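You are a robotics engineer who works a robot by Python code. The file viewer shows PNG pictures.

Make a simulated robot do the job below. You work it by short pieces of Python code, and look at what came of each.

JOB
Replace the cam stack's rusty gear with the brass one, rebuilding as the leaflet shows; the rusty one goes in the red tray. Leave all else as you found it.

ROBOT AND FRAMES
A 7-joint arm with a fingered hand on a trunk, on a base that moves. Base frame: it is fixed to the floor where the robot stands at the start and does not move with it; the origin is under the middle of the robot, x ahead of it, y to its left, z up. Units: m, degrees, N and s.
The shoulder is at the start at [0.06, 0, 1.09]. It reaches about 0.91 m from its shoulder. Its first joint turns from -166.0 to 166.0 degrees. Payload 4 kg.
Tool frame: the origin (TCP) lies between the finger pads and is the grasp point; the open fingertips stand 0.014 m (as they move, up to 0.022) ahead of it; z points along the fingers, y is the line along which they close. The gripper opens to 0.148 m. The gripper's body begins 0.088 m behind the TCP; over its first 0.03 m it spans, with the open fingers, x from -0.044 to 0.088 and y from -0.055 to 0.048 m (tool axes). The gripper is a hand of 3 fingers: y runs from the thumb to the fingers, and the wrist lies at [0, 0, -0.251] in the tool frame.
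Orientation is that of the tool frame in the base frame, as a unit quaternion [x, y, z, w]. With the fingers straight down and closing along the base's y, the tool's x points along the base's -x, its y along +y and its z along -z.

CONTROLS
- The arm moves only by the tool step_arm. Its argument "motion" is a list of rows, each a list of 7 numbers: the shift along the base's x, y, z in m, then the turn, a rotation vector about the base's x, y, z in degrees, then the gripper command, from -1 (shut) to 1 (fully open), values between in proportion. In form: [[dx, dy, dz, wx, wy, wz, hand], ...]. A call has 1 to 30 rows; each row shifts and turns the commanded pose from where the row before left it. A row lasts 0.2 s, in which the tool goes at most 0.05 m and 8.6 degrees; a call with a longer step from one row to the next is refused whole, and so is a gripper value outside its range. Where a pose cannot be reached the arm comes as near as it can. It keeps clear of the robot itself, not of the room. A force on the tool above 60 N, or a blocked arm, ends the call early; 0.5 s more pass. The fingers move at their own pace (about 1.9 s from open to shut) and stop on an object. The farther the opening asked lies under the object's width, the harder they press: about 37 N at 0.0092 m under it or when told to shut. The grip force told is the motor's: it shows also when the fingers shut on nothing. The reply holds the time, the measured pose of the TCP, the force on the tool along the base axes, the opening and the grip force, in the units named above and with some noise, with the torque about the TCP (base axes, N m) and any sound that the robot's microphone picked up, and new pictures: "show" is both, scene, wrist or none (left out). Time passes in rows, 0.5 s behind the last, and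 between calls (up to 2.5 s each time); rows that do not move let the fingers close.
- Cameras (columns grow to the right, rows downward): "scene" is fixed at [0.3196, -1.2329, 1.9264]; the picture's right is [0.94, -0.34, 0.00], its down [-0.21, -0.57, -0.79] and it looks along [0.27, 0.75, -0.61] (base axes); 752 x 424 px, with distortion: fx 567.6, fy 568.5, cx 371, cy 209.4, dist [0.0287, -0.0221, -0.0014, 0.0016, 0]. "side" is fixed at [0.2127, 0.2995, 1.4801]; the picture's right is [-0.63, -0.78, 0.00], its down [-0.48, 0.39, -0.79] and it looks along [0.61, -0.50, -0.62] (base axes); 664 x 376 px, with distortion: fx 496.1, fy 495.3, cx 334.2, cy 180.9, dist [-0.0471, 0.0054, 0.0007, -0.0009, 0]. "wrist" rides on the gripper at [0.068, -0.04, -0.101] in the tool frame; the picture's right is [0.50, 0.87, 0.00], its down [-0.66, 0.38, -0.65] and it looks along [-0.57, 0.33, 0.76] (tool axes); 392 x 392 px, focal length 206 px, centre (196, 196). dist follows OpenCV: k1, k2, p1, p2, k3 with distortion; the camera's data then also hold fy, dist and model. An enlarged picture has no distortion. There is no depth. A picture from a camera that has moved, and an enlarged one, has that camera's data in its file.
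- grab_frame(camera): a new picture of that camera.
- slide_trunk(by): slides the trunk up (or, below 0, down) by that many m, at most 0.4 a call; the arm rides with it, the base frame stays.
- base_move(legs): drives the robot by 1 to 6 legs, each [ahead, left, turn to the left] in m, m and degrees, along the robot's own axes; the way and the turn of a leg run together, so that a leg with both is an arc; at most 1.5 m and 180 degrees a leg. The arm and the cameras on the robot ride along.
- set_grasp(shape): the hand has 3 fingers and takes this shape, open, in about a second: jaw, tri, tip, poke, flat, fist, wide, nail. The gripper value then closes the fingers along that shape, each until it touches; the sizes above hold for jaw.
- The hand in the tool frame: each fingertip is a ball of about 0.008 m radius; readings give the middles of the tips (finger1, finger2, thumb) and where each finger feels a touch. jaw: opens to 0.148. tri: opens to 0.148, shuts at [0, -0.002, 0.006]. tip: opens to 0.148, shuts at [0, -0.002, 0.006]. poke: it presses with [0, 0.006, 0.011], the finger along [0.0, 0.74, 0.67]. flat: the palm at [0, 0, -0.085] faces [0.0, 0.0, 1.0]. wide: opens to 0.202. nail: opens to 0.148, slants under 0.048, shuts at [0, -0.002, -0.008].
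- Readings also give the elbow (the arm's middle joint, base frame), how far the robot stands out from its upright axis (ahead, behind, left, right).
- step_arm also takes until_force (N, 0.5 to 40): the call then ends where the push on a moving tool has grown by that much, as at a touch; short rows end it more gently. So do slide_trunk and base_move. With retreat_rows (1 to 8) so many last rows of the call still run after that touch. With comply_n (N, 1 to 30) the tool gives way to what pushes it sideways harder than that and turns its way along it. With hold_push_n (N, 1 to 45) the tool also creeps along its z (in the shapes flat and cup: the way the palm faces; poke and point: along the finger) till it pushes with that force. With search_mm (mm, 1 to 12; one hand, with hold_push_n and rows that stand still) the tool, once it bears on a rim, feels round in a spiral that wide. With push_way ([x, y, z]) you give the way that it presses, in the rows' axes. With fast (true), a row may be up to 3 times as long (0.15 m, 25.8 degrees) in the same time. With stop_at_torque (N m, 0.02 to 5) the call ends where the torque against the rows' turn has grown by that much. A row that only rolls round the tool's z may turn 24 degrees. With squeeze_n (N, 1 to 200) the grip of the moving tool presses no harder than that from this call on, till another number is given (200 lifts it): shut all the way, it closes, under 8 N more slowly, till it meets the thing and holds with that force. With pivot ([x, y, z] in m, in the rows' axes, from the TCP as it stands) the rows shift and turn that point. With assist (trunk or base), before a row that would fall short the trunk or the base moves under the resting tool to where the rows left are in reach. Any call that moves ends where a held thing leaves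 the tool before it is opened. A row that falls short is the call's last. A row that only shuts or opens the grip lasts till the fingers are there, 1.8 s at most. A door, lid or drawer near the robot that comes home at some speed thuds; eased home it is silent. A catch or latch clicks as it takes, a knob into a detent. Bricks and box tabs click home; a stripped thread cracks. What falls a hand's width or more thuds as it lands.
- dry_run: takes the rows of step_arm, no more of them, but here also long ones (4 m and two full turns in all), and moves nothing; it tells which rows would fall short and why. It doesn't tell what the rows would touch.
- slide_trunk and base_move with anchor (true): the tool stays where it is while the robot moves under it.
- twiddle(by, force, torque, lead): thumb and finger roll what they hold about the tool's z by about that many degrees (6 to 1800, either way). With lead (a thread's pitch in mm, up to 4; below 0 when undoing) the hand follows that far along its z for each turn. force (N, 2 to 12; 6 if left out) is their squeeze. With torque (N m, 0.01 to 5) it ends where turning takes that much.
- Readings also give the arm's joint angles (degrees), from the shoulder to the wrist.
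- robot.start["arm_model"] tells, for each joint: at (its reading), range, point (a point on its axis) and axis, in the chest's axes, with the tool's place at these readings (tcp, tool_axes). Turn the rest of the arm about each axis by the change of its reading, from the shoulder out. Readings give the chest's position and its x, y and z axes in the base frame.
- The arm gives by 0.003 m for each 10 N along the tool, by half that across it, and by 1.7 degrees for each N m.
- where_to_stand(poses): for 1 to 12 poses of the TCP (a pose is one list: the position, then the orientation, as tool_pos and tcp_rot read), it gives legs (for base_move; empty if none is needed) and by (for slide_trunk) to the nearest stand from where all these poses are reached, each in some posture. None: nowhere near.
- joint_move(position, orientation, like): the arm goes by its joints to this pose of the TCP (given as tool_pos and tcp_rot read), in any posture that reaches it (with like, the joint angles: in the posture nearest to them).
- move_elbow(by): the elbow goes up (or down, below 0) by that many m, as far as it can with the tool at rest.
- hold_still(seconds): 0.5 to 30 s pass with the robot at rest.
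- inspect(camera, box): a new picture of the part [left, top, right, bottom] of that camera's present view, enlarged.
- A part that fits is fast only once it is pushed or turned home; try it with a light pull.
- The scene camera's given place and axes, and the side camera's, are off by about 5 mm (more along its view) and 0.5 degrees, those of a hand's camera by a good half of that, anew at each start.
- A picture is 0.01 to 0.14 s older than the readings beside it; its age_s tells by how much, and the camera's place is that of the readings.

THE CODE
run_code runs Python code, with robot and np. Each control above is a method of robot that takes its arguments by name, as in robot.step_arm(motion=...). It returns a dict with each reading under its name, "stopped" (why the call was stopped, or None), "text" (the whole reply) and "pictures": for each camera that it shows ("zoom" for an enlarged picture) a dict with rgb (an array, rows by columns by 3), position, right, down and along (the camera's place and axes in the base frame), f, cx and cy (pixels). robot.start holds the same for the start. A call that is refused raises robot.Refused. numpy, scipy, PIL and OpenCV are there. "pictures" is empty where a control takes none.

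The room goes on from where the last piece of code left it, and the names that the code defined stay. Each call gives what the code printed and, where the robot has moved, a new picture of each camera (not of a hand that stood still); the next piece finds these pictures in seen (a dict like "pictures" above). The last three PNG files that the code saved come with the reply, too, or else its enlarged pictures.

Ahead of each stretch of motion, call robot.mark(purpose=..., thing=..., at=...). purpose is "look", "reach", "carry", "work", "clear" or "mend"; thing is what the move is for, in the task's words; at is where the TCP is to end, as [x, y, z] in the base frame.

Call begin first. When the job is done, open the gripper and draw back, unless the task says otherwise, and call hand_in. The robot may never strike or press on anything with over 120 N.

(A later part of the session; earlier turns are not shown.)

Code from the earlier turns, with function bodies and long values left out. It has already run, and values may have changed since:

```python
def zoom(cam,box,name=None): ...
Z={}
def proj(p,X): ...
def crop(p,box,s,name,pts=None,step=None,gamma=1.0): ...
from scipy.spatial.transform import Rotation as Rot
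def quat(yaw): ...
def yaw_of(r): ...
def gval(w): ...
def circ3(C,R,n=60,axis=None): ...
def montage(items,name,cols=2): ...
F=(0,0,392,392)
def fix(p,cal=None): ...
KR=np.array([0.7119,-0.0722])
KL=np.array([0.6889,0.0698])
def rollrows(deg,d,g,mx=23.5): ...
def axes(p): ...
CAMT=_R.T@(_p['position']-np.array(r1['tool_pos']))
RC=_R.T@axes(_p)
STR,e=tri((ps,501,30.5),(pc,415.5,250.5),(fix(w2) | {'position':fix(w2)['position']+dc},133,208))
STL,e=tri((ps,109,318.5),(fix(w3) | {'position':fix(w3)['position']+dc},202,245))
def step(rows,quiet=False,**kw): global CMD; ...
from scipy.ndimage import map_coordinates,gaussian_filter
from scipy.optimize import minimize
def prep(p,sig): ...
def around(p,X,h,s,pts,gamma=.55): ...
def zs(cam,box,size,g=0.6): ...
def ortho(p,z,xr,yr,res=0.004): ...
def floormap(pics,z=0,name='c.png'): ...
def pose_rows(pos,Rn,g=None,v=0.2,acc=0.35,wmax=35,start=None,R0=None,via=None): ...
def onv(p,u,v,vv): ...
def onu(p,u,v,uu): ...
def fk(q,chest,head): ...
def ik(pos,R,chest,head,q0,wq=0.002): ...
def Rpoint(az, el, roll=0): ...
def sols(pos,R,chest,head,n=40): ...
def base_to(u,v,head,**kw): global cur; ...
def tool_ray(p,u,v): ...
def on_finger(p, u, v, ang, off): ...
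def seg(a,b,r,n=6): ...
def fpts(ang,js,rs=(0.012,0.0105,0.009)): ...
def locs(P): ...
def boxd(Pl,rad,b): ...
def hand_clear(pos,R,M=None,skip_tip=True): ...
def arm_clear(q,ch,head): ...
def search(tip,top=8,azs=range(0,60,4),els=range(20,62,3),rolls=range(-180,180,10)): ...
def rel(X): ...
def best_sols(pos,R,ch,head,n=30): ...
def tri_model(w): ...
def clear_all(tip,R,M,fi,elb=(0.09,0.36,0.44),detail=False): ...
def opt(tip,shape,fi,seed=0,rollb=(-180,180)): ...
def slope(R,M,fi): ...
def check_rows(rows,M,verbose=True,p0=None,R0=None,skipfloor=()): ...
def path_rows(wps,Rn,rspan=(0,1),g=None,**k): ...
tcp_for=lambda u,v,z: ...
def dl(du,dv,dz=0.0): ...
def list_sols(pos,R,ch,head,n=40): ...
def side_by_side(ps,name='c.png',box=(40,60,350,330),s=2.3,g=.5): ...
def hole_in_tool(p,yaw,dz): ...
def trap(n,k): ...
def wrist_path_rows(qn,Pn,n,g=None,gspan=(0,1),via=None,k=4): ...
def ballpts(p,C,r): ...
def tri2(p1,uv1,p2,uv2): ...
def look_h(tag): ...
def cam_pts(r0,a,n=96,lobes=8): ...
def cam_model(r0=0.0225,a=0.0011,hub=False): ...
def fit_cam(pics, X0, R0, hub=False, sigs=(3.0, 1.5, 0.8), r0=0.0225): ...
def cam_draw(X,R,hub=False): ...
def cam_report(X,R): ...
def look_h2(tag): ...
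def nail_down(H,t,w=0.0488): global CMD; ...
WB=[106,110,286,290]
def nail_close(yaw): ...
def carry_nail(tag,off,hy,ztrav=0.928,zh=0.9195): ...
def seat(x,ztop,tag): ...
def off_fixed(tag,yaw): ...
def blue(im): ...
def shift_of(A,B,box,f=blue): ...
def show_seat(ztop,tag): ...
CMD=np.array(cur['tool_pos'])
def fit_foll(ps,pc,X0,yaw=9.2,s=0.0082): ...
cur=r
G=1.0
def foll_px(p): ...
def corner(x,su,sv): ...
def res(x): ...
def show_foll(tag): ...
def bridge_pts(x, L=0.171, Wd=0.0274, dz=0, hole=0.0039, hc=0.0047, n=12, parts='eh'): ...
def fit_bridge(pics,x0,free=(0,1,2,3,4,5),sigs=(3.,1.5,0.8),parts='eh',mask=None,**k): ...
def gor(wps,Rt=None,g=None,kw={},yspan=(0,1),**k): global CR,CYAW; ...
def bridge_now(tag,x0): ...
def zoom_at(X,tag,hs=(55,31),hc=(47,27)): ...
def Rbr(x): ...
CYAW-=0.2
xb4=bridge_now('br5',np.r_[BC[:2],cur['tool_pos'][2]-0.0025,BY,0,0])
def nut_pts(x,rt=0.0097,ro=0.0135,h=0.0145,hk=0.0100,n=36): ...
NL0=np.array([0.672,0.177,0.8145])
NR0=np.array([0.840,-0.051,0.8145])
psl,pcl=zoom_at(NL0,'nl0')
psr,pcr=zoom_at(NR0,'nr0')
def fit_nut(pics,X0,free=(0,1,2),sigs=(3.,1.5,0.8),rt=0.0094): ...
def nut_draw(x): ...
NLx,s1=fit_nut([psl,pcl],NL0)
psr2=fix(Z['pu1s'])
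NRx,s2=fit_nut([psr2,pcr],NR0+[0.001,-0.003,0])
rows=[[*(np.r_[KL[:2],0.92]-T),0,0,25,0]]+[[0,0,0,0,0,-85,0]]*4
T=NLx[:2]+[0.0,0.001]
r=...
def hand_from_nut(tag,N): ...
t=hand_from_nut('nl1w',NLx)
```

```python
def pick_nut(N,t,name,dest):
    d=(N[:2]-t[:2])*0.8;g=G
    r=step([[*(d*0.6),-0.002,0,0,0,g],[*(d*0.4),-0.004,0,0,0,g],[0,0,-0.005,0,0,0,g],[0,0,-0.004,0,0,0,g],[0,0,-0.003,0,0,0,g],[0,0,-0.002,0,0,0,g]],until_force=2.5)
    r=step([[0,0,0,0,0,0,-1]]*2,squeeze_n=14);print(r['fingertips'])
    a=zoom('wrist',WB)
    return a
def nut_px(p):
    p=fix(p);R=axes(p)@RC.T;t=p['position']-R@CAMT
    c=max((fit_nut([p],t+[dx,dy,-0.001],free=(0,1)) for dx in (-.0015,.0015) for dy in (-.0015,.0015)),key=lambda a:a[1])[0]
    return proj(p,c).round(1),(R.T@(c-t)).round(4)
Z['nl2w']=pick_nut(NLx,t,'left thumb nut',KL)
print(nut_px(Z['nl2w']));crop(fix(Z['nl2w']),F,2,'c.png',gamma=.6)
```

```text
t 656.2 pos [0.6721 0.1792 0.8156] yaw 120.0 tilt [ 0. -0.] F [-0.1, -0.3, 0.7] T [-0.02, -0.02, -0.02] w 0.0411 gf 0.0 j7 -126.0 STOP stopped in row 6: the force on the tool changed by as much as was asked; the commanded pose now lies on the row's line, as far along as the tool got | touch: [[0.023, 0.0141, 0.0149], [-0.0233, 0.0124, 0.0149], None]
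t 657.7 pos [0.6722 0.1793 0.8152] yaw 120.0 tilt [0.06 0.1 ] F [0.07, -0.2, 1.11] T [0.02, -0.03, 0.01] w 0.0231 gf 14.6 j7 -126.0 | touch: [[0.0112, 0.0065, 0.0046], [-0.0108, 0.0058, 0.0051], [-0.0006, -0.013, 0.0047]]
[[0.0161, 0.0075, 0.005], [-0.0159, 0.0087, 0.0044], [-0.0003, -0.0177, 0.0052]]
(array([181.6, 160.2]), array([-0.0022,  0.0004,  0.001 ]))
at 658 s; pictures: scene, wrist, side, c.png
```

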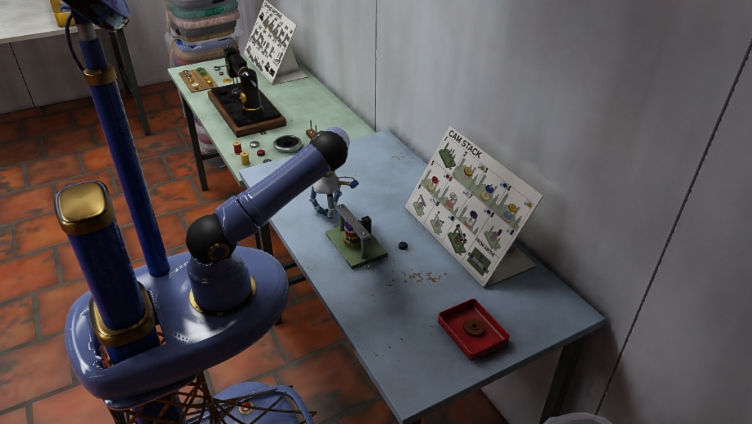

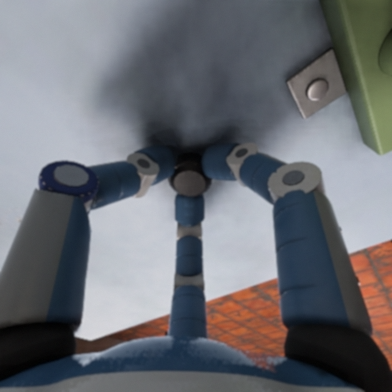

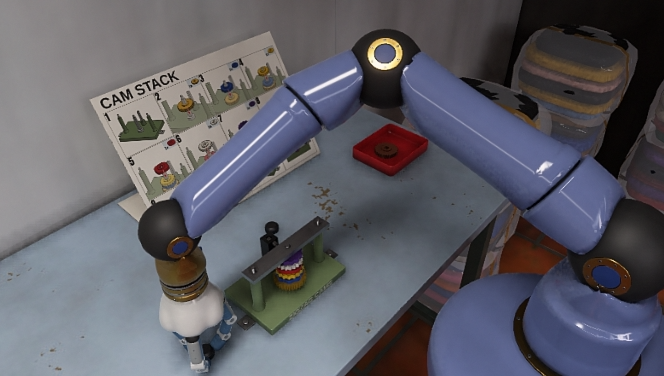

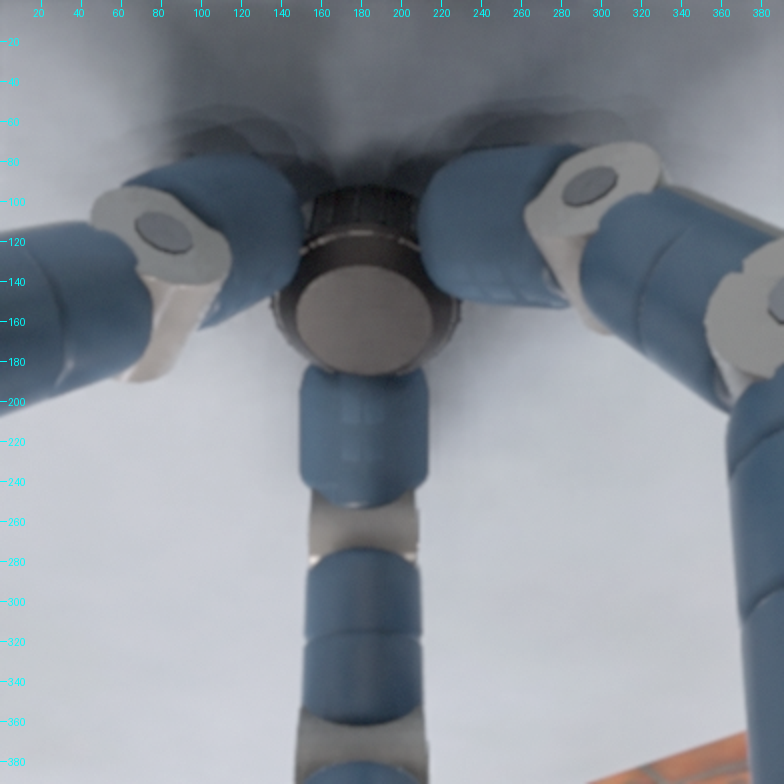

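```python
robot.mark(purpose="carry",thing="left thumb nut",at=[KL[0],KL[1],0.920])
r=step([[0,0,d,0,0,0,-1] for d in (0.002,0.004,0.006,0.006,0.003)]);print(r['fingertips'])
Z['nl3w']=zoom('wrist',WB);print(nut_px(Z['nl3w']));crop(fix(Z['nl3w']),F,2,'c.png',gamma=.6)
# studs, while in clear view
ps,pc=zoom_at(STL,'st0');ps2,pc2=zoom_at(STR,'st1')
P1=np.vstack([circ3(STL,0.002),circ3(STL-[0,0,0.009],0.003)]);P2=np.vstack([circ3(STR,0.002),circ3(STR-[0,0,0.009],0.003)])
montage([around(ps,STL,36,10,P1),around(pc,STL,36,10,P1)],'a.png');montage([around(ps2,STR,36,10,P2),around(pc2,STR,36,10,P2)],'b.png')
```

```text
t 659.2 pos [0.6731 0.1787 0.8368] yaw 120.0 tilt [0.06 0.1 ] F [0.7, -0.2, 0.3] T [-0.01, 0.03, 0.01] w 0.0236 gf 13.8 j7 -126.9 | touch: [[0.011, 0.0073, 0.0058], [-0.0115, 0.0058, 0.0048], [-0.0009, -0.0133, 0.0058]]
[[0.0151, 0.0093, 0.0047], [-0.0159, 0.0087, 0.0044], [-0.0003, -0.0177, 0.0052]]
(array([182.3, 160.4]), array([-0.0022,  0.0006,  0.001 ]))
at 659 s; pictures: scene, wrist, side, c.png, a.png, b.png
```

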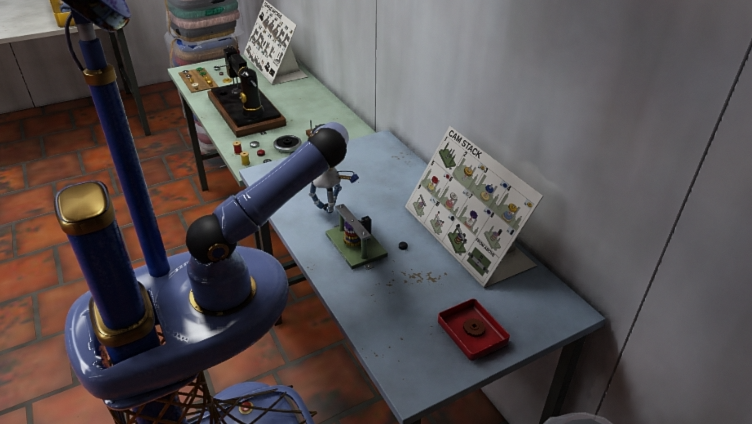

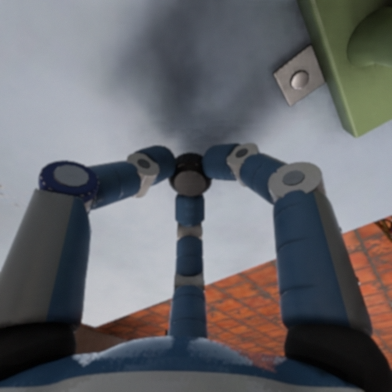

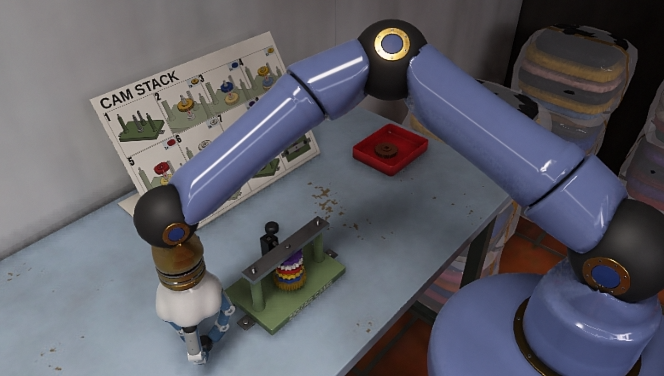

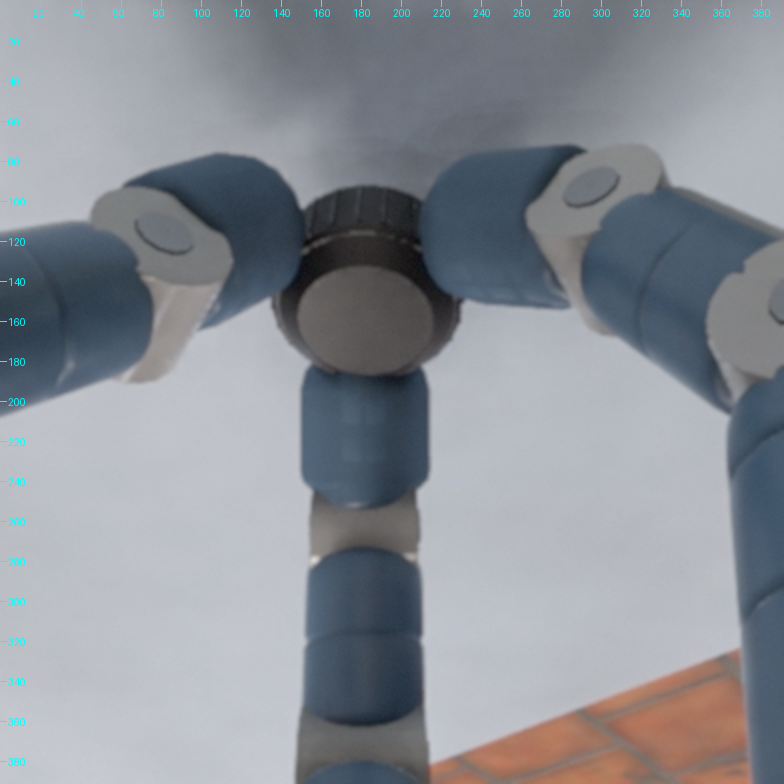

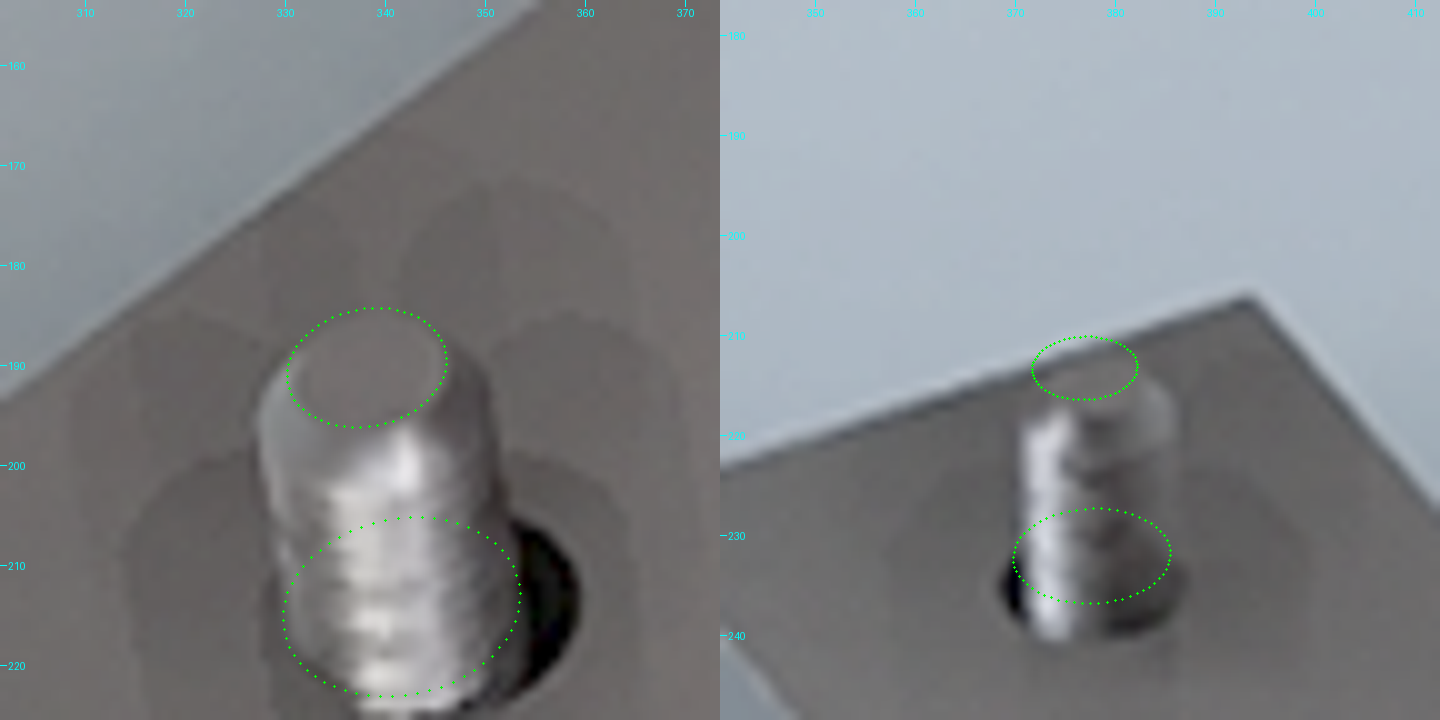

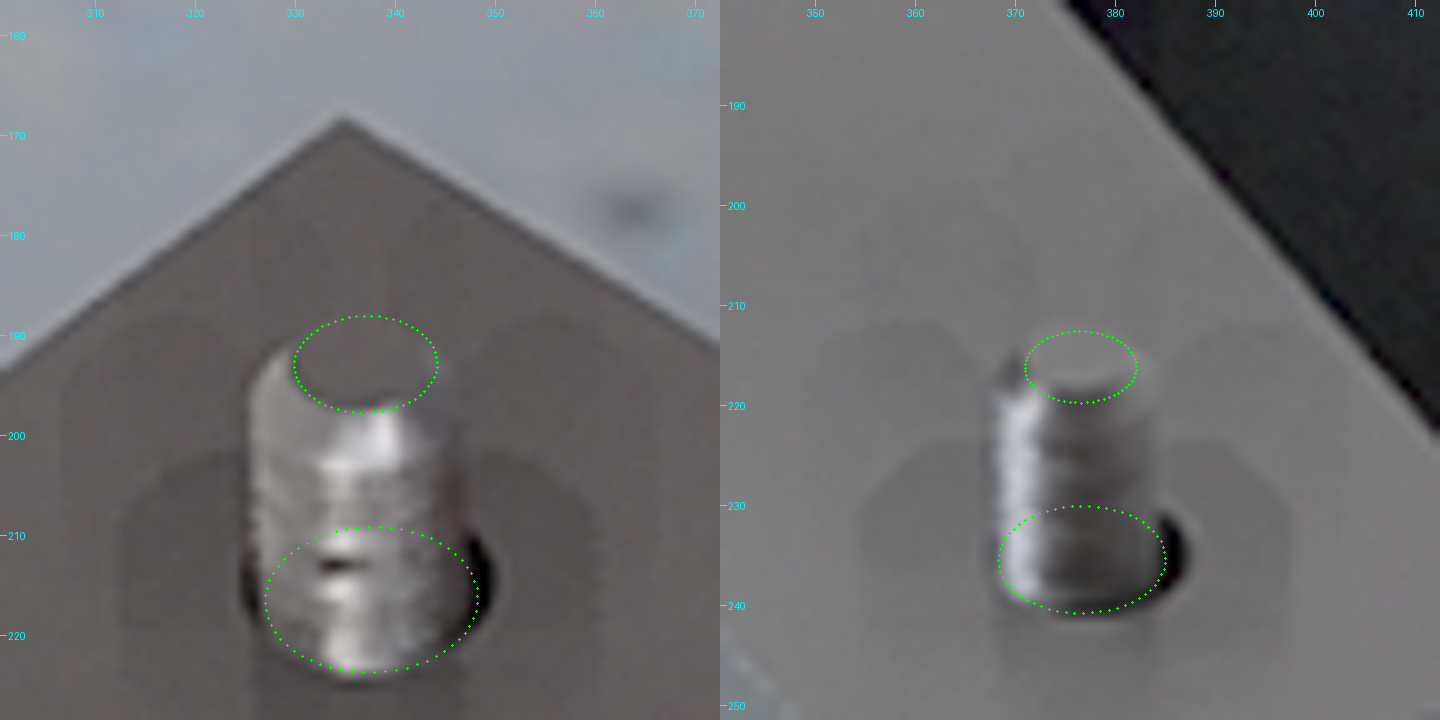

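```python
def t2(*a):
    o=tri2(*a);return o[0] if isinstance(o,tuple) else o
SL2=t2(ps,(338.2,190.3),pc,(378.2,215.2));SR2=t2(ps2,(336.8,192.8),pc2,(376.2,215.3));print(SL2,STL,SR2,STR,KL,KR)
offn=np.array([0.6724,0.177])-np.array([0.6725,0.179])   # nut axis minus TCP reading
Tn=np.r_[SL2[:2]-offn*0.75,0.9295];Tc=CMD+(Tn-np.array([0.6727,0.1789,0.8365]))
r=gor([[CMD[0],CMD[1],0.936],[Tc[0],Tc[1],0.936],Tc],rad=0.02,v=0.12,acc=0.22);print(r['fingertips'],r['joint angles'])
def nut_now(tag,X0,S):
    ps,pc=zoom_at(X0,tag)
    x=max((fit_nut([ps,pc],X0+d) for d in np.array([[0,0,0],[.001,0,0],[-.001,0,0],[0,.001,0],[0,-.001,0],[0,0,.001],[0,0,-.001]])),key=lambda a:a[1])
    print('nut',x[0],'minus stud',(x[0]-S)*1000,'score',round(x[1],3));x=x[0]
    montage([around(ps,x,90,4,nut_draw(x)),around(pc,x,60,6,nut_draw(x))],'a.png');return x
xn=nut_now('nl4',np.r_[SL2[:2],0.928],SL2)
Z['nl4w']=zoom('wrist',WB);print(nut_px(Z['nl4w']));crop(fix(Z['nl4w']),F,2,'c.png',gamma=.6)
```

```text
[0.6893 0.0696 0.9088] [0.6889 0.0699 0.9095] [ 0.712  -0.0723  0.9095] [ 0.7121 -0.0725  0.9092] [0.6889 0.0698] [ 0.7119 -0.0722]
t 662.1 pos [0.6887 0.072  0.9275] yaw 120.0 tilt [0.11 0.2 ] F [-0.9, 0.1, 0.6] T [-0.01, -0.02, 0.0] w 0.0236 gf 13.8 j7 -137.0 | touch: [[0.0102, 0.0072, 0.0055], [-0.0112, 0.0074, 0.0046], [-0.0008, -0.0118, 0.0053]]
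[[0.0151, 0.0093, 0.0047], [-0.0159, 0.0087, 0.0044], [0.0003, -0.0172, 0.0057]] [21.2, 49.6, 67.3, 102.3, -51.0, 64.8, -137.0]
nut [0.6891 0.0691 0.928 ] minus stud [-0.2038 -0.4896 19.225 ] score 0.539
(array([185.3, 161. ]), array([-0.002 ,  0.0014,  0.001 ]))
at 662 s; pictures: scene, wrist, side, a.png, c.png
```

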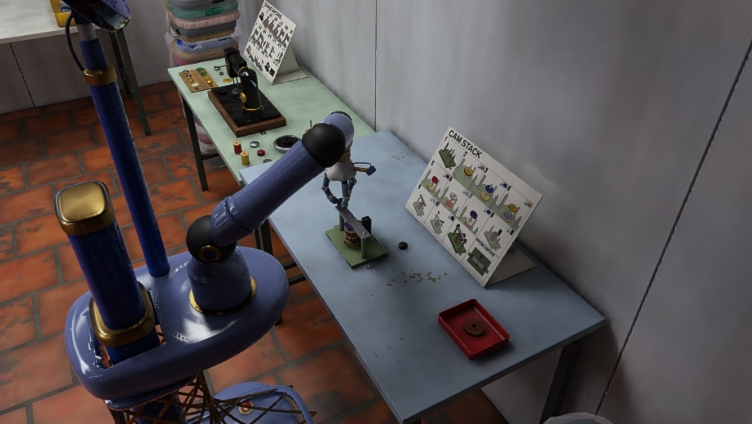

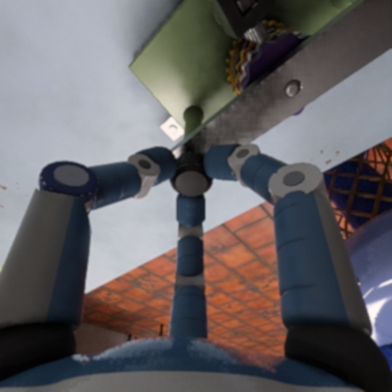

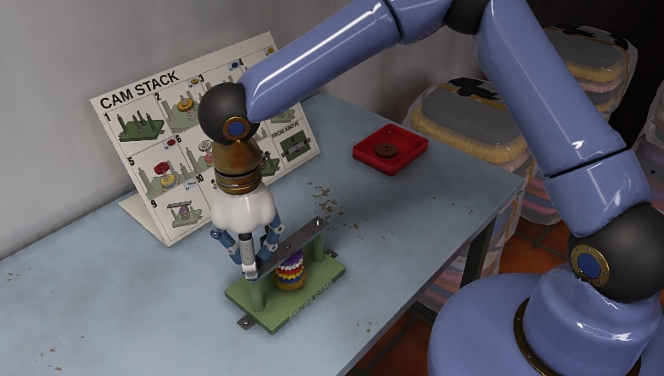

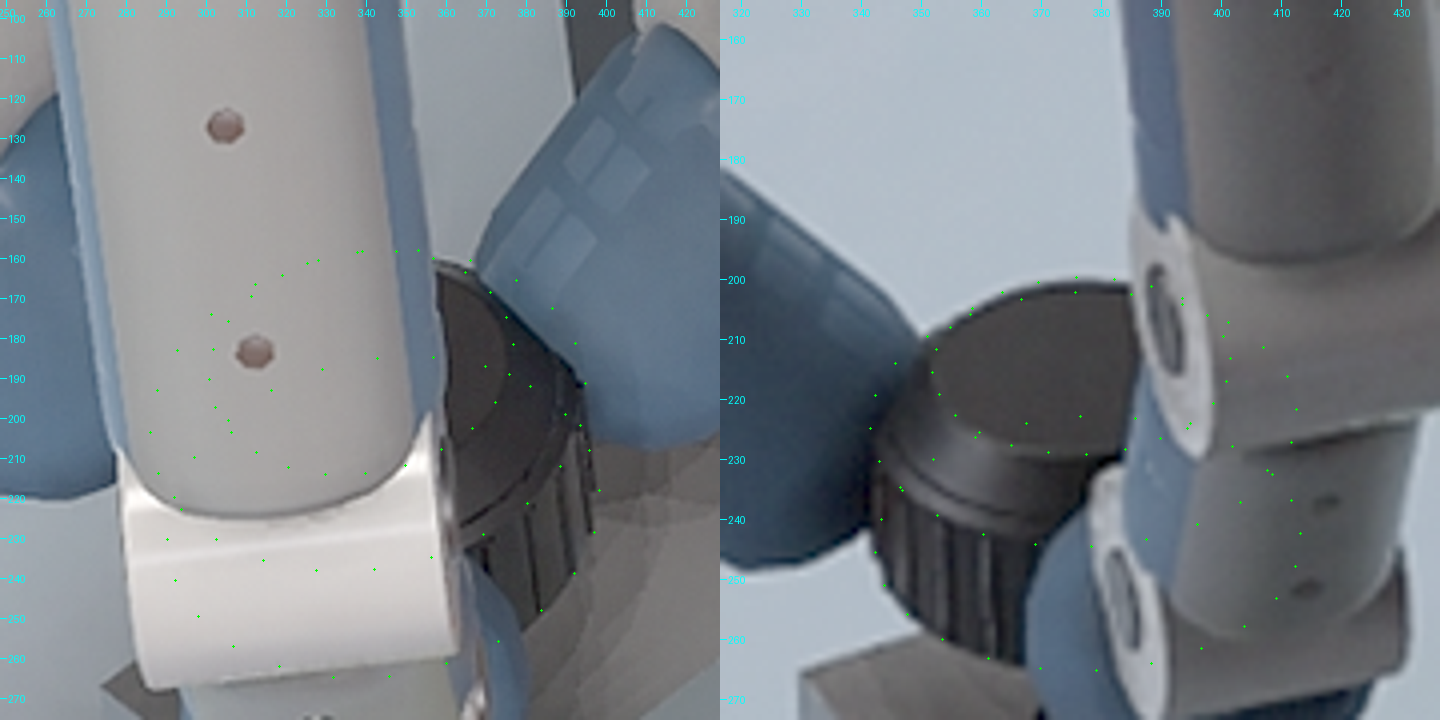

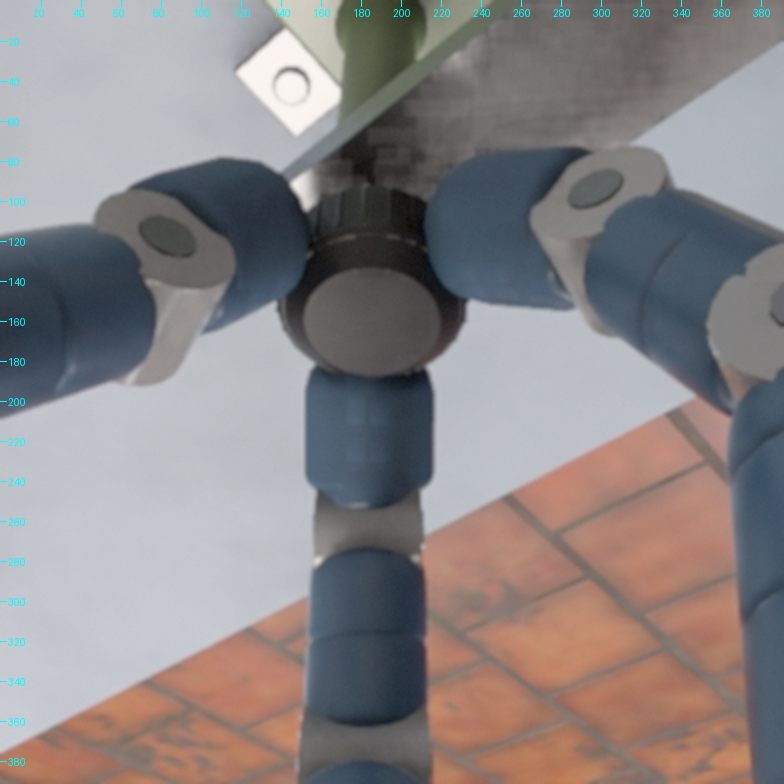

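```python
r=step([[0,0.0003,-0.002,0,0,0,-1]]+[[0,0,-0.003,0,0,0,-1]]*2+[[0,0,-0.002,0,0,0,-1]]*3,until_force=3);print(r['fingertips'],CMD)
xn=nut_now('nl5',np.r_[SL2[:2],r['tool_pos'][2]],SL2)
Z['nl5w']=zoom('wrist',WB);print(nut_px(Z['nl5w']));crop(fix(Z['nl5w']),F,2,'c.png',gamma=.6)
```

```text
t 663.6 pos [0.6901 0.0723 0.9183] yaw 120.0 tilt [ 0. -0.] F [0.4, 0.4, -1.7] T [0.01, 0.0, -0.03] w 0.0233 gf 14.2 j7 -136.5 STOP stopped in row 5: the force on the tool changed by as much as was asked; the commanded pose now lies on the row's line, as far along as the tool got | touch: [[0.0113, 0.0083, 0.0047], [-0.0111, 0.0066, 0.0053], [-0.0013, -0.0119, 0.004]]
[[0.0151, 0.0093, 0.0047], [-0.0159, 0.0087, 0.0044], [0.0003, -0.0172, 0.0057]] [0.6888 0.0712 0.9183]
nut [0.6892 0.0719 0.9171] minus stud [-0.0587  2.2999  8.284 ] score 0.506
(array([184.9, 160.7]), array([-0.0019,  0.0013,  0.001 ]))
at 664 s; pictures: scene, wrist, side, a.png, c.png
```

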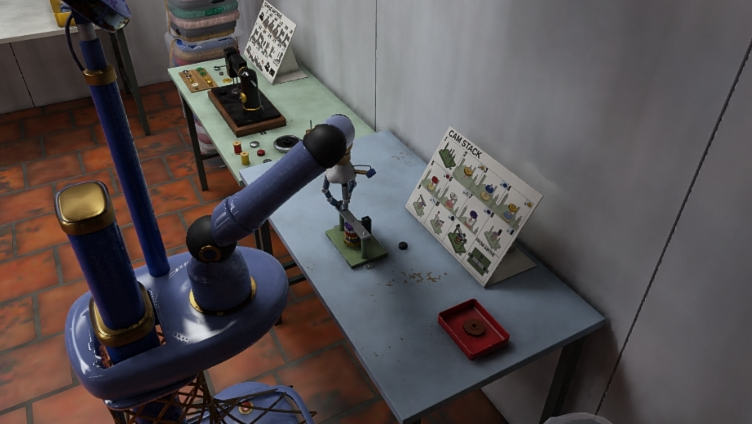

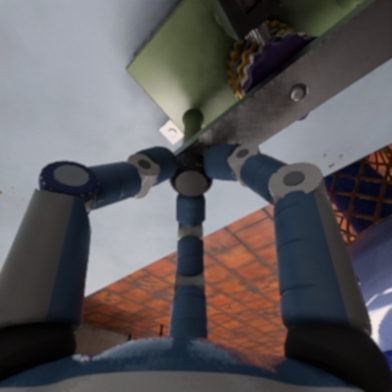

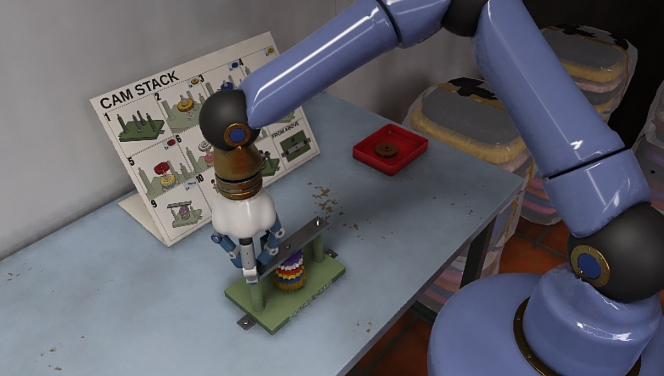

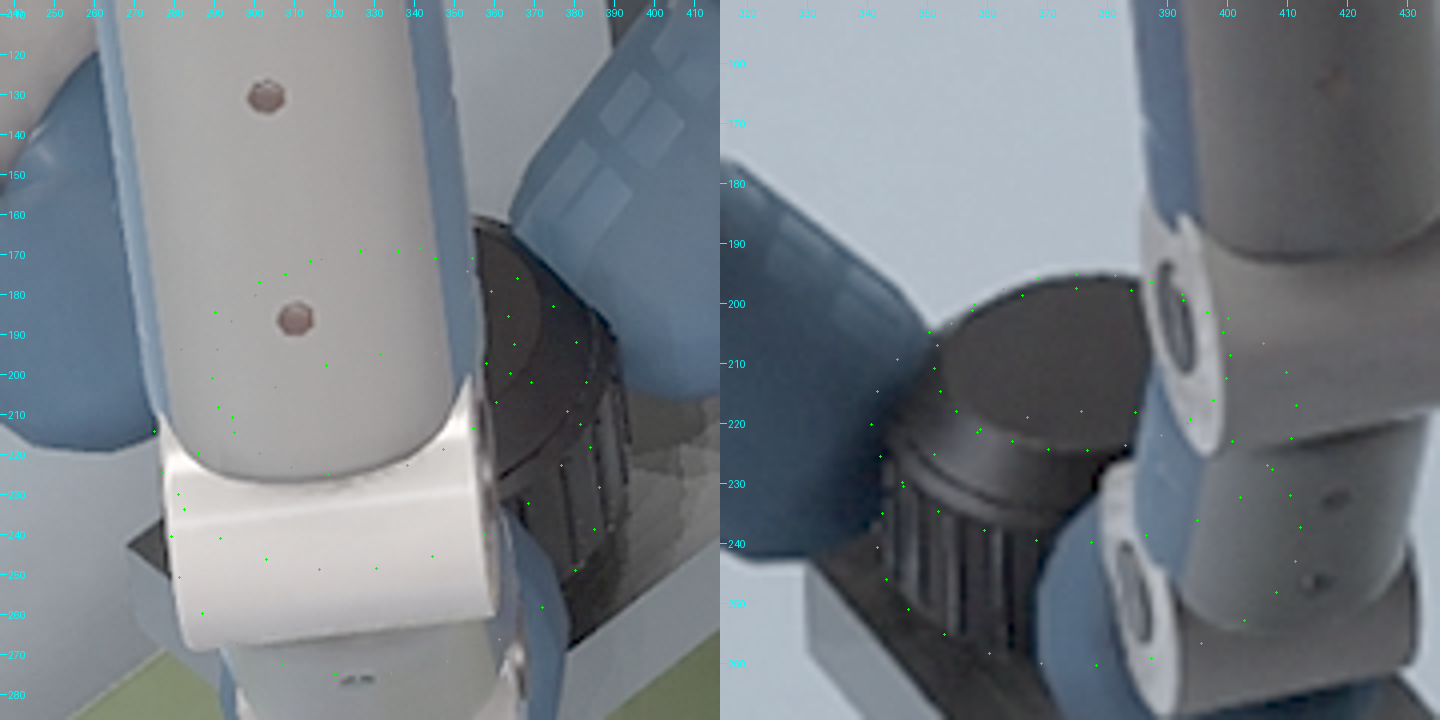

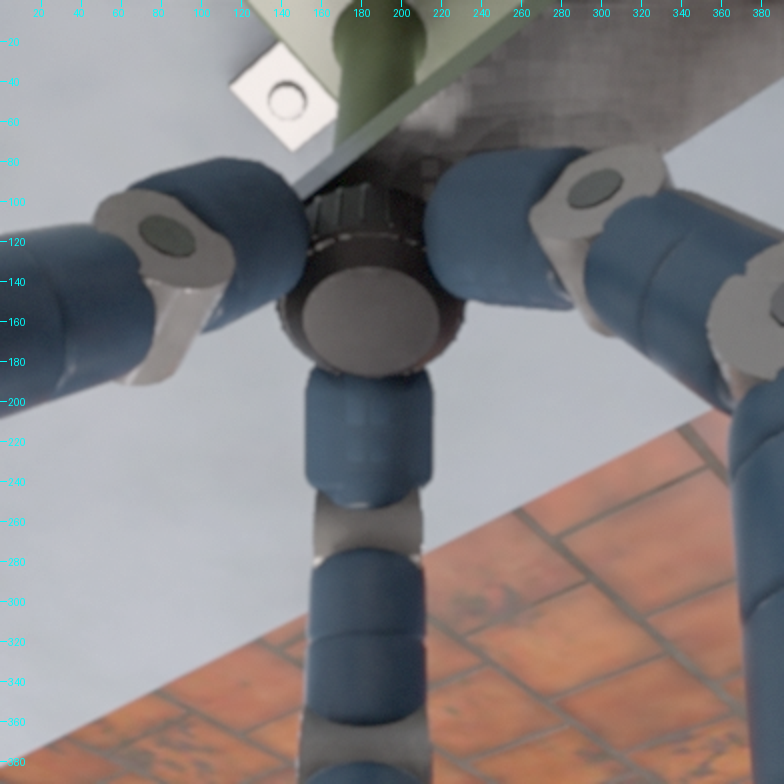

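```python
robot.mark(purpose="work",thing="left thumb nut",at=[SL2[0],SL2[1],0.916])
def nut_h(tag,S,z0,show=True):
    ps,pc=zoom_at(np.r_[S[:2],z0],tag)
    zs=z0+np.arange(-0.003,0.0031,0.001)
    x,s=max((fit_nut([ps,pc],np.r_[S[:2],z_],free=(2,),sigs=(1.5,0.8)) for z_ in zs),key=lambda a:a[1])
    print('nut top',round(x[2],5),'score',round(s,3))
    if show: montage([around(ps,x,90,4,nut_draw(x)),around(pc,x,60,6,nut_draw(x))],'a.png')
    return x[2]
h0=nut_h('nl5',SL2,0.918,False)
r=step(rollrows(-340,0,-1),hold_push_n=3,stop_at_torque=0.3);print(r['fingertips'],r['joint angles'],r['text'])
CYAW-=340
h1=nut_h('nl6',SL2,0.9175)
```

```text
nut top 0.91876 score 0.458
t 667.3 pos [0.6888 0.0708 0.9182] yaw 139.3 tilt [0.04 0.11] F [3.1, 1.3, 2.9] T [0.01, -0.01, 0.04] w 0.0232 gf 14.4 j7 156.6 | touch: [[0.01, 0.0084, 0.0047], [-0.0119, 0.0074, 0.0062], [-0.003, -0.0129, 0.0043]]
[[0.0151, 0.0089, 0.0051], [-0.0155, 0.0091, 0.007], [0.0003, -0.0172, 0.0057]] [-36.1, 30.7, -14.6, 102.8, 10.1, 47.7, 156.6] t: 667.3
tool_pos: [0.6888, 0.0708, 0.9182]
tcp_rot: [0.937, -0.348, 0.0, -0.001]
wrist_force: [3.1, 1.3, 2.9]
torque: [0.01, -0.01, 0.04]
width: 0.0232
gripper_force: 14.4
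shape: tri
fingertips: [[0.0151, 0.0089, 0.0051], [-0.0155, 0.0091, 0.007], [0.0003, -0.0172, 0.0057]]
touch: [[0.01, 0.0084, 0.0047], [-0.0119, 0.0074, 0.0062], [-0.003, -0.0129, 0.0043]]
joint angles: [-36.1, 30.7, -14.6, 102.8, 10.1, 47.7, 156.6]
elbow: [0.4573, -0.0532, 1.3615]
joints allow a turn about the tool's z of: [50.0, -360.0]
trunk travel left (down, up): [-0.523, 0.067]
robot x, y, heading: [0.2464, -0.196, 9.2]
stands out: [0.583, 0.324, 0.329, 0.308]
chest position: [0.2474, -0.1972, 1.0878]
chest axes: [[0.9869, 0.1615, -0.0003], [-0.1615, 0.9869, -0.0002], [0.0002, 0.0002, 1.0]]
nut top 0.91779 score 0.538
at 667 s; pictures: scene, wrist, side, a.png
```

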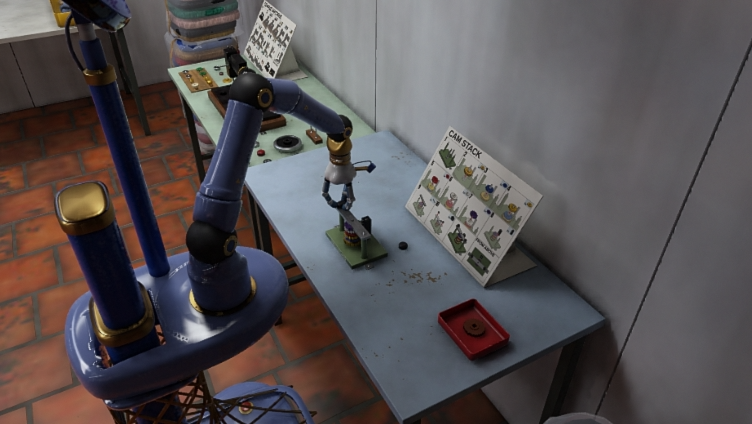

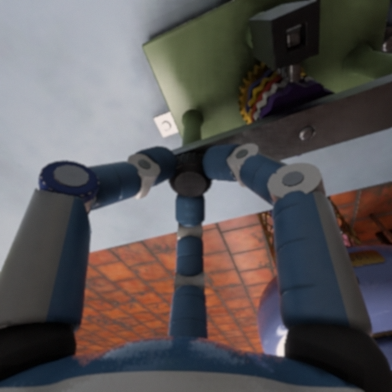

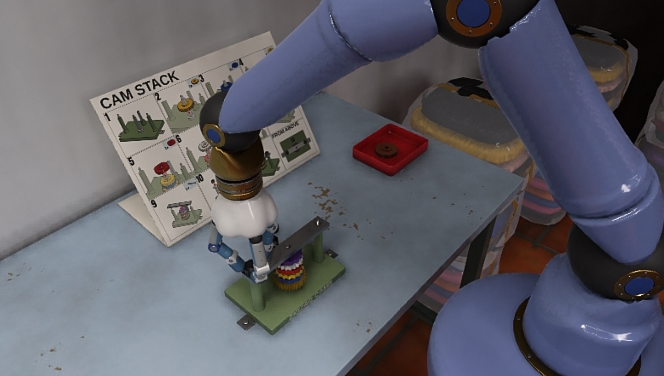

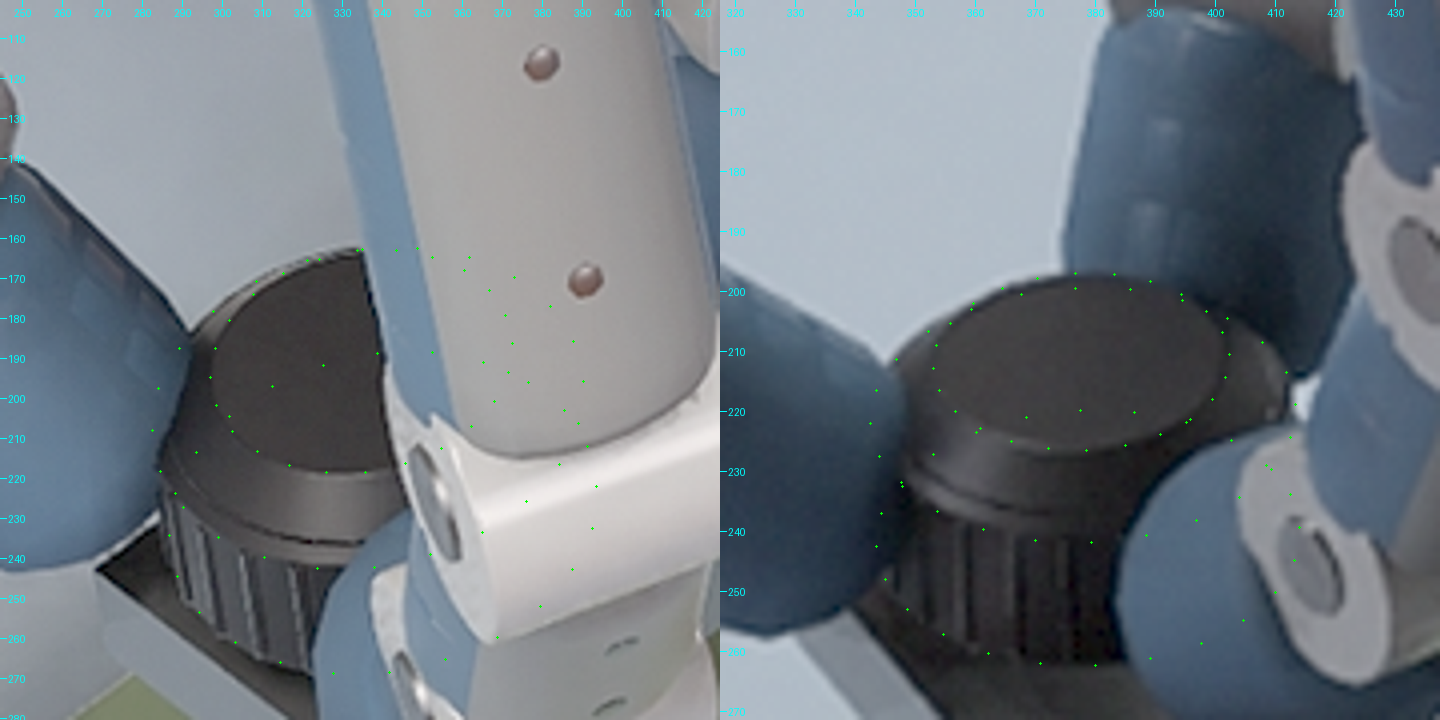

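```python
def tight_stroke(S,h,deg=320,sq=14,tq=0.25,mx=23.5,back=None,tag='nt'):
    global CMD,CYAW
    gw=gval(0.034);back=deg if back is None else back
    f=np.array(cur['wrist_force'][:2]);sh=np.clip(f*0.00008,-0.0004,0.0004)
    dz=max(h+0.0012,0.9172)-cur['tool_pos'][2];dz=dz if abs(dz)>0.0012 else 0.0
    step([[0,0,0,0,0,0,gw]]+rollrows(back,[sh[0],sh[1],dz],gw),quiet=True);a=cur;CYAW+=back
    y0=yaw_of(cur)
    r=step([[0,0,0,0,0,0,-1]]+rollrows(-deg,-0.0008*deg/360,-1,mx=mx),squeeze_n=sq,stop_at_torque=tq)
    turned=(y0-yaw_of(cur))%360;CYAW-=turned
    print('   open at',a['tool_pos'],'turned',round(turned),'tips',r['fingertips'],{k:v for k,v in r.items() if 'sound' in k.lower() or 'hear' in k.lower()})
    return r,nut_h(tag,S,h-0.0008*turned/360)
h=h1
for k in range(2):
    r,h=tight_stroke(SL2,h,back=340 if k==0 else 320)
    if r['stopped']: break
print([k for k in Z.keys()][:40])
```

```text
t 676.8 pos [0.6889 0.072  0.9154] yaw 160.0 tilt [-0.02 -0.11] F [-0.5, -0.3, 1.9] T [0.0, 0.0, 0.01] w 0.0222 gf 14.2 j7 138.0 | touch: [[0.0124, 0.0061, 0.0053], [-0.012, 0.0061, 0.0051], [0.0009, -0.0119, 0.0053]]
   open at [0.6891, 0.0713, 0.917] turned 320 tips [[0.015, 0.0092, 0.0041], [-0.0177, 0.0087, 0.0047], [-0.0004, -0.0168, 0.0053]] {}
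nut top 0.91697 score 0.555
t 685.5 pos [0.6882 0.0695 0.9167] yaw 160.1 tilt [0.04 0.23] F [-0.4, -0.3, -1.0] T [0.01, -0.01, 0.03] w 0.0228 gf 9.7 j7 138.4 | touch: [[0.0123, 0.005, 0.0061], [-0.0121, 0.006, 0.0055], [0.0003, -0.0123, 0.0052]]
   open at [0.6879, 0.0721, 0.9191] turned 320 tips [[0.0149, 0.0095, 0.0066], [-0.016, 0.0089, 0.005], [0.0001, -0.0179, 0.0052]] {}
nut top 0.91611 score 0.545
['s1', 's2', 'c1', 's3', 'c3', 'c2', 's4', 's5', 'c4', 's6', 'w0a', 'w0b', 'sdh', 'sch', 'h1s', 'h1c', 'h1w', 'h1w2', 'h1w3', 'h1w4', 'h1w5', 'h1w6', 'h1w7', 'g1s', 'g1c', 'g1w', 'g2s', 'g2c', 'g2w', 'g3s', 'g4s', 'g5s', 'g5c', 'g5w', 'h2w', 'h2w2', 'h2w3', 'g6s', 'n1w', 'st1']
at 686 s; pictures: scene, wrist, side, a.png
```

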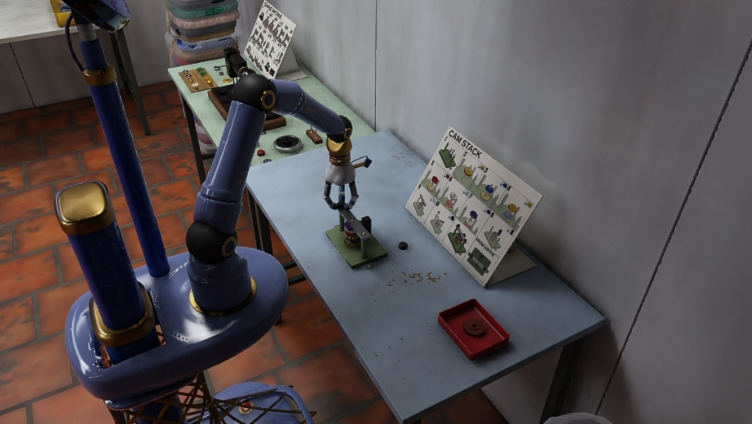

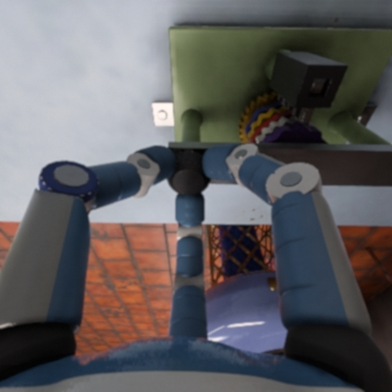

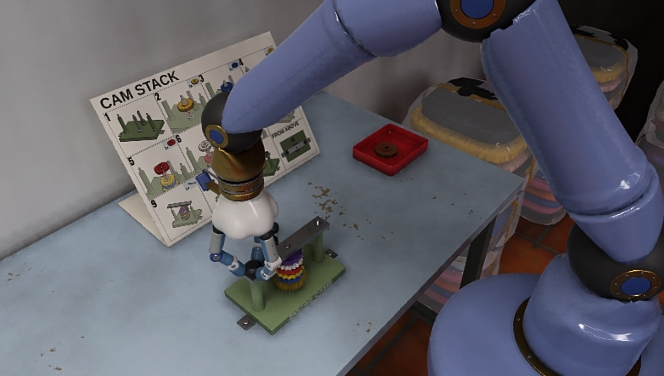

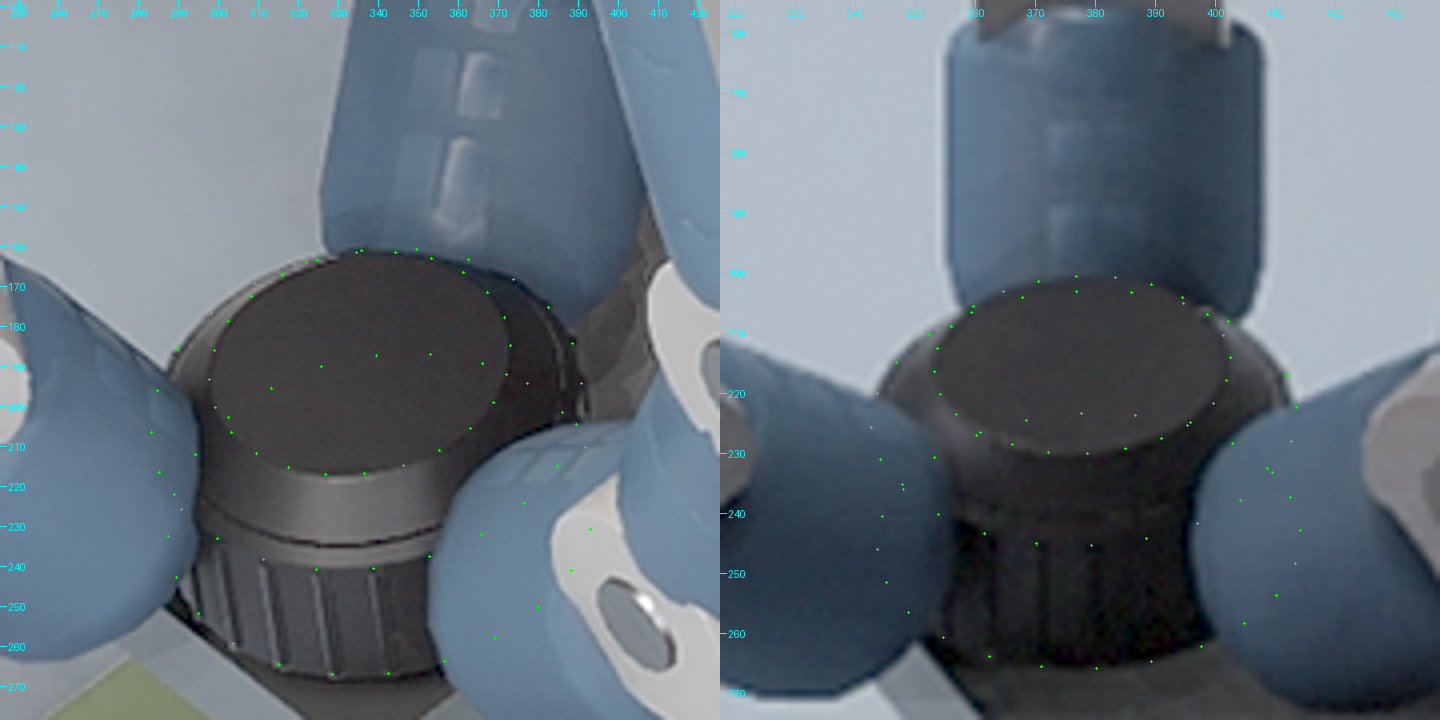

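```python
for k in ['s1','s2','s3','s4','s5','s6','c1','c2','c3','c4','sdh','sch']:
    p=fix(Z[k]);h_,w_=p['rgb'].shape[:2]
    out=[]
    for S in (SL2,SR2):
        u=proj(p,np.r_[S[:2],0.914])
        if 40<u[0]<w_-40 and 40<u[1]<h_-40:
            x,s=max((fit_nut([p],np.r_[S[:2],z_],free=(2,),sigs=(1.5,0.8)) for z_ in np.arange(0.912,0.917,0.001)),key=lambda a:a[1]);out.append((round(x[2],5),round(s,2)))
        else: out.append(None)
    print(k,round(p['f']),out)
```

```text
s1 2987 [None, (np.float64(0.9153), np.float64(0.37))]
s2 2985 [(np.float64(0.91469), np.float64(0.31)), None]
s3 2994 [None, None]
s4 2971 [None, None]
s5 2982 [None, None]
s6 2987 [None, None]
c1 3414 [(np.float64(0.91484), np.float64(0.48)), (np.float64(0.91563), np.float64(0.36))]
c2 3414 [None, (np.float64(0.91571), np.float64(0.36))]
c3 3415 [None, None]
c4 3415 [None, None]
sdh 2968 [None, None]
sch 3414 [None, None]
at 686 s; pictures: none, as the robot has not moved
```

```python
r,h=tight_stroke(SL2,h)
```

```text
t 694.2 pos [0.688  0.0708 0.9159] yaw 160.0 tilt [0.04 0.23] F [-0.9, -0.5, 1.4] T [-0.03, -0.01, 0.02] w 0.0209 gf 14.0 j7 138.1 | touch: [[0.0118, 0.0073, 0.0069], [-0.012, 0.006, 0.0061], [-0.0001, -0.0115, 0.0058]]
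   open at [0.6886, 0.0716, 0.9187] turned 320 tips [[0.0166, 0.0098, 0.006], [-0.0161, 0.0093, 0.0055], [-0.0003, -0.0164, 0.0058]] {}
nut top 0.91524 score 0.519
at 694 s; pictures: scene, wrist, side, a.png
```

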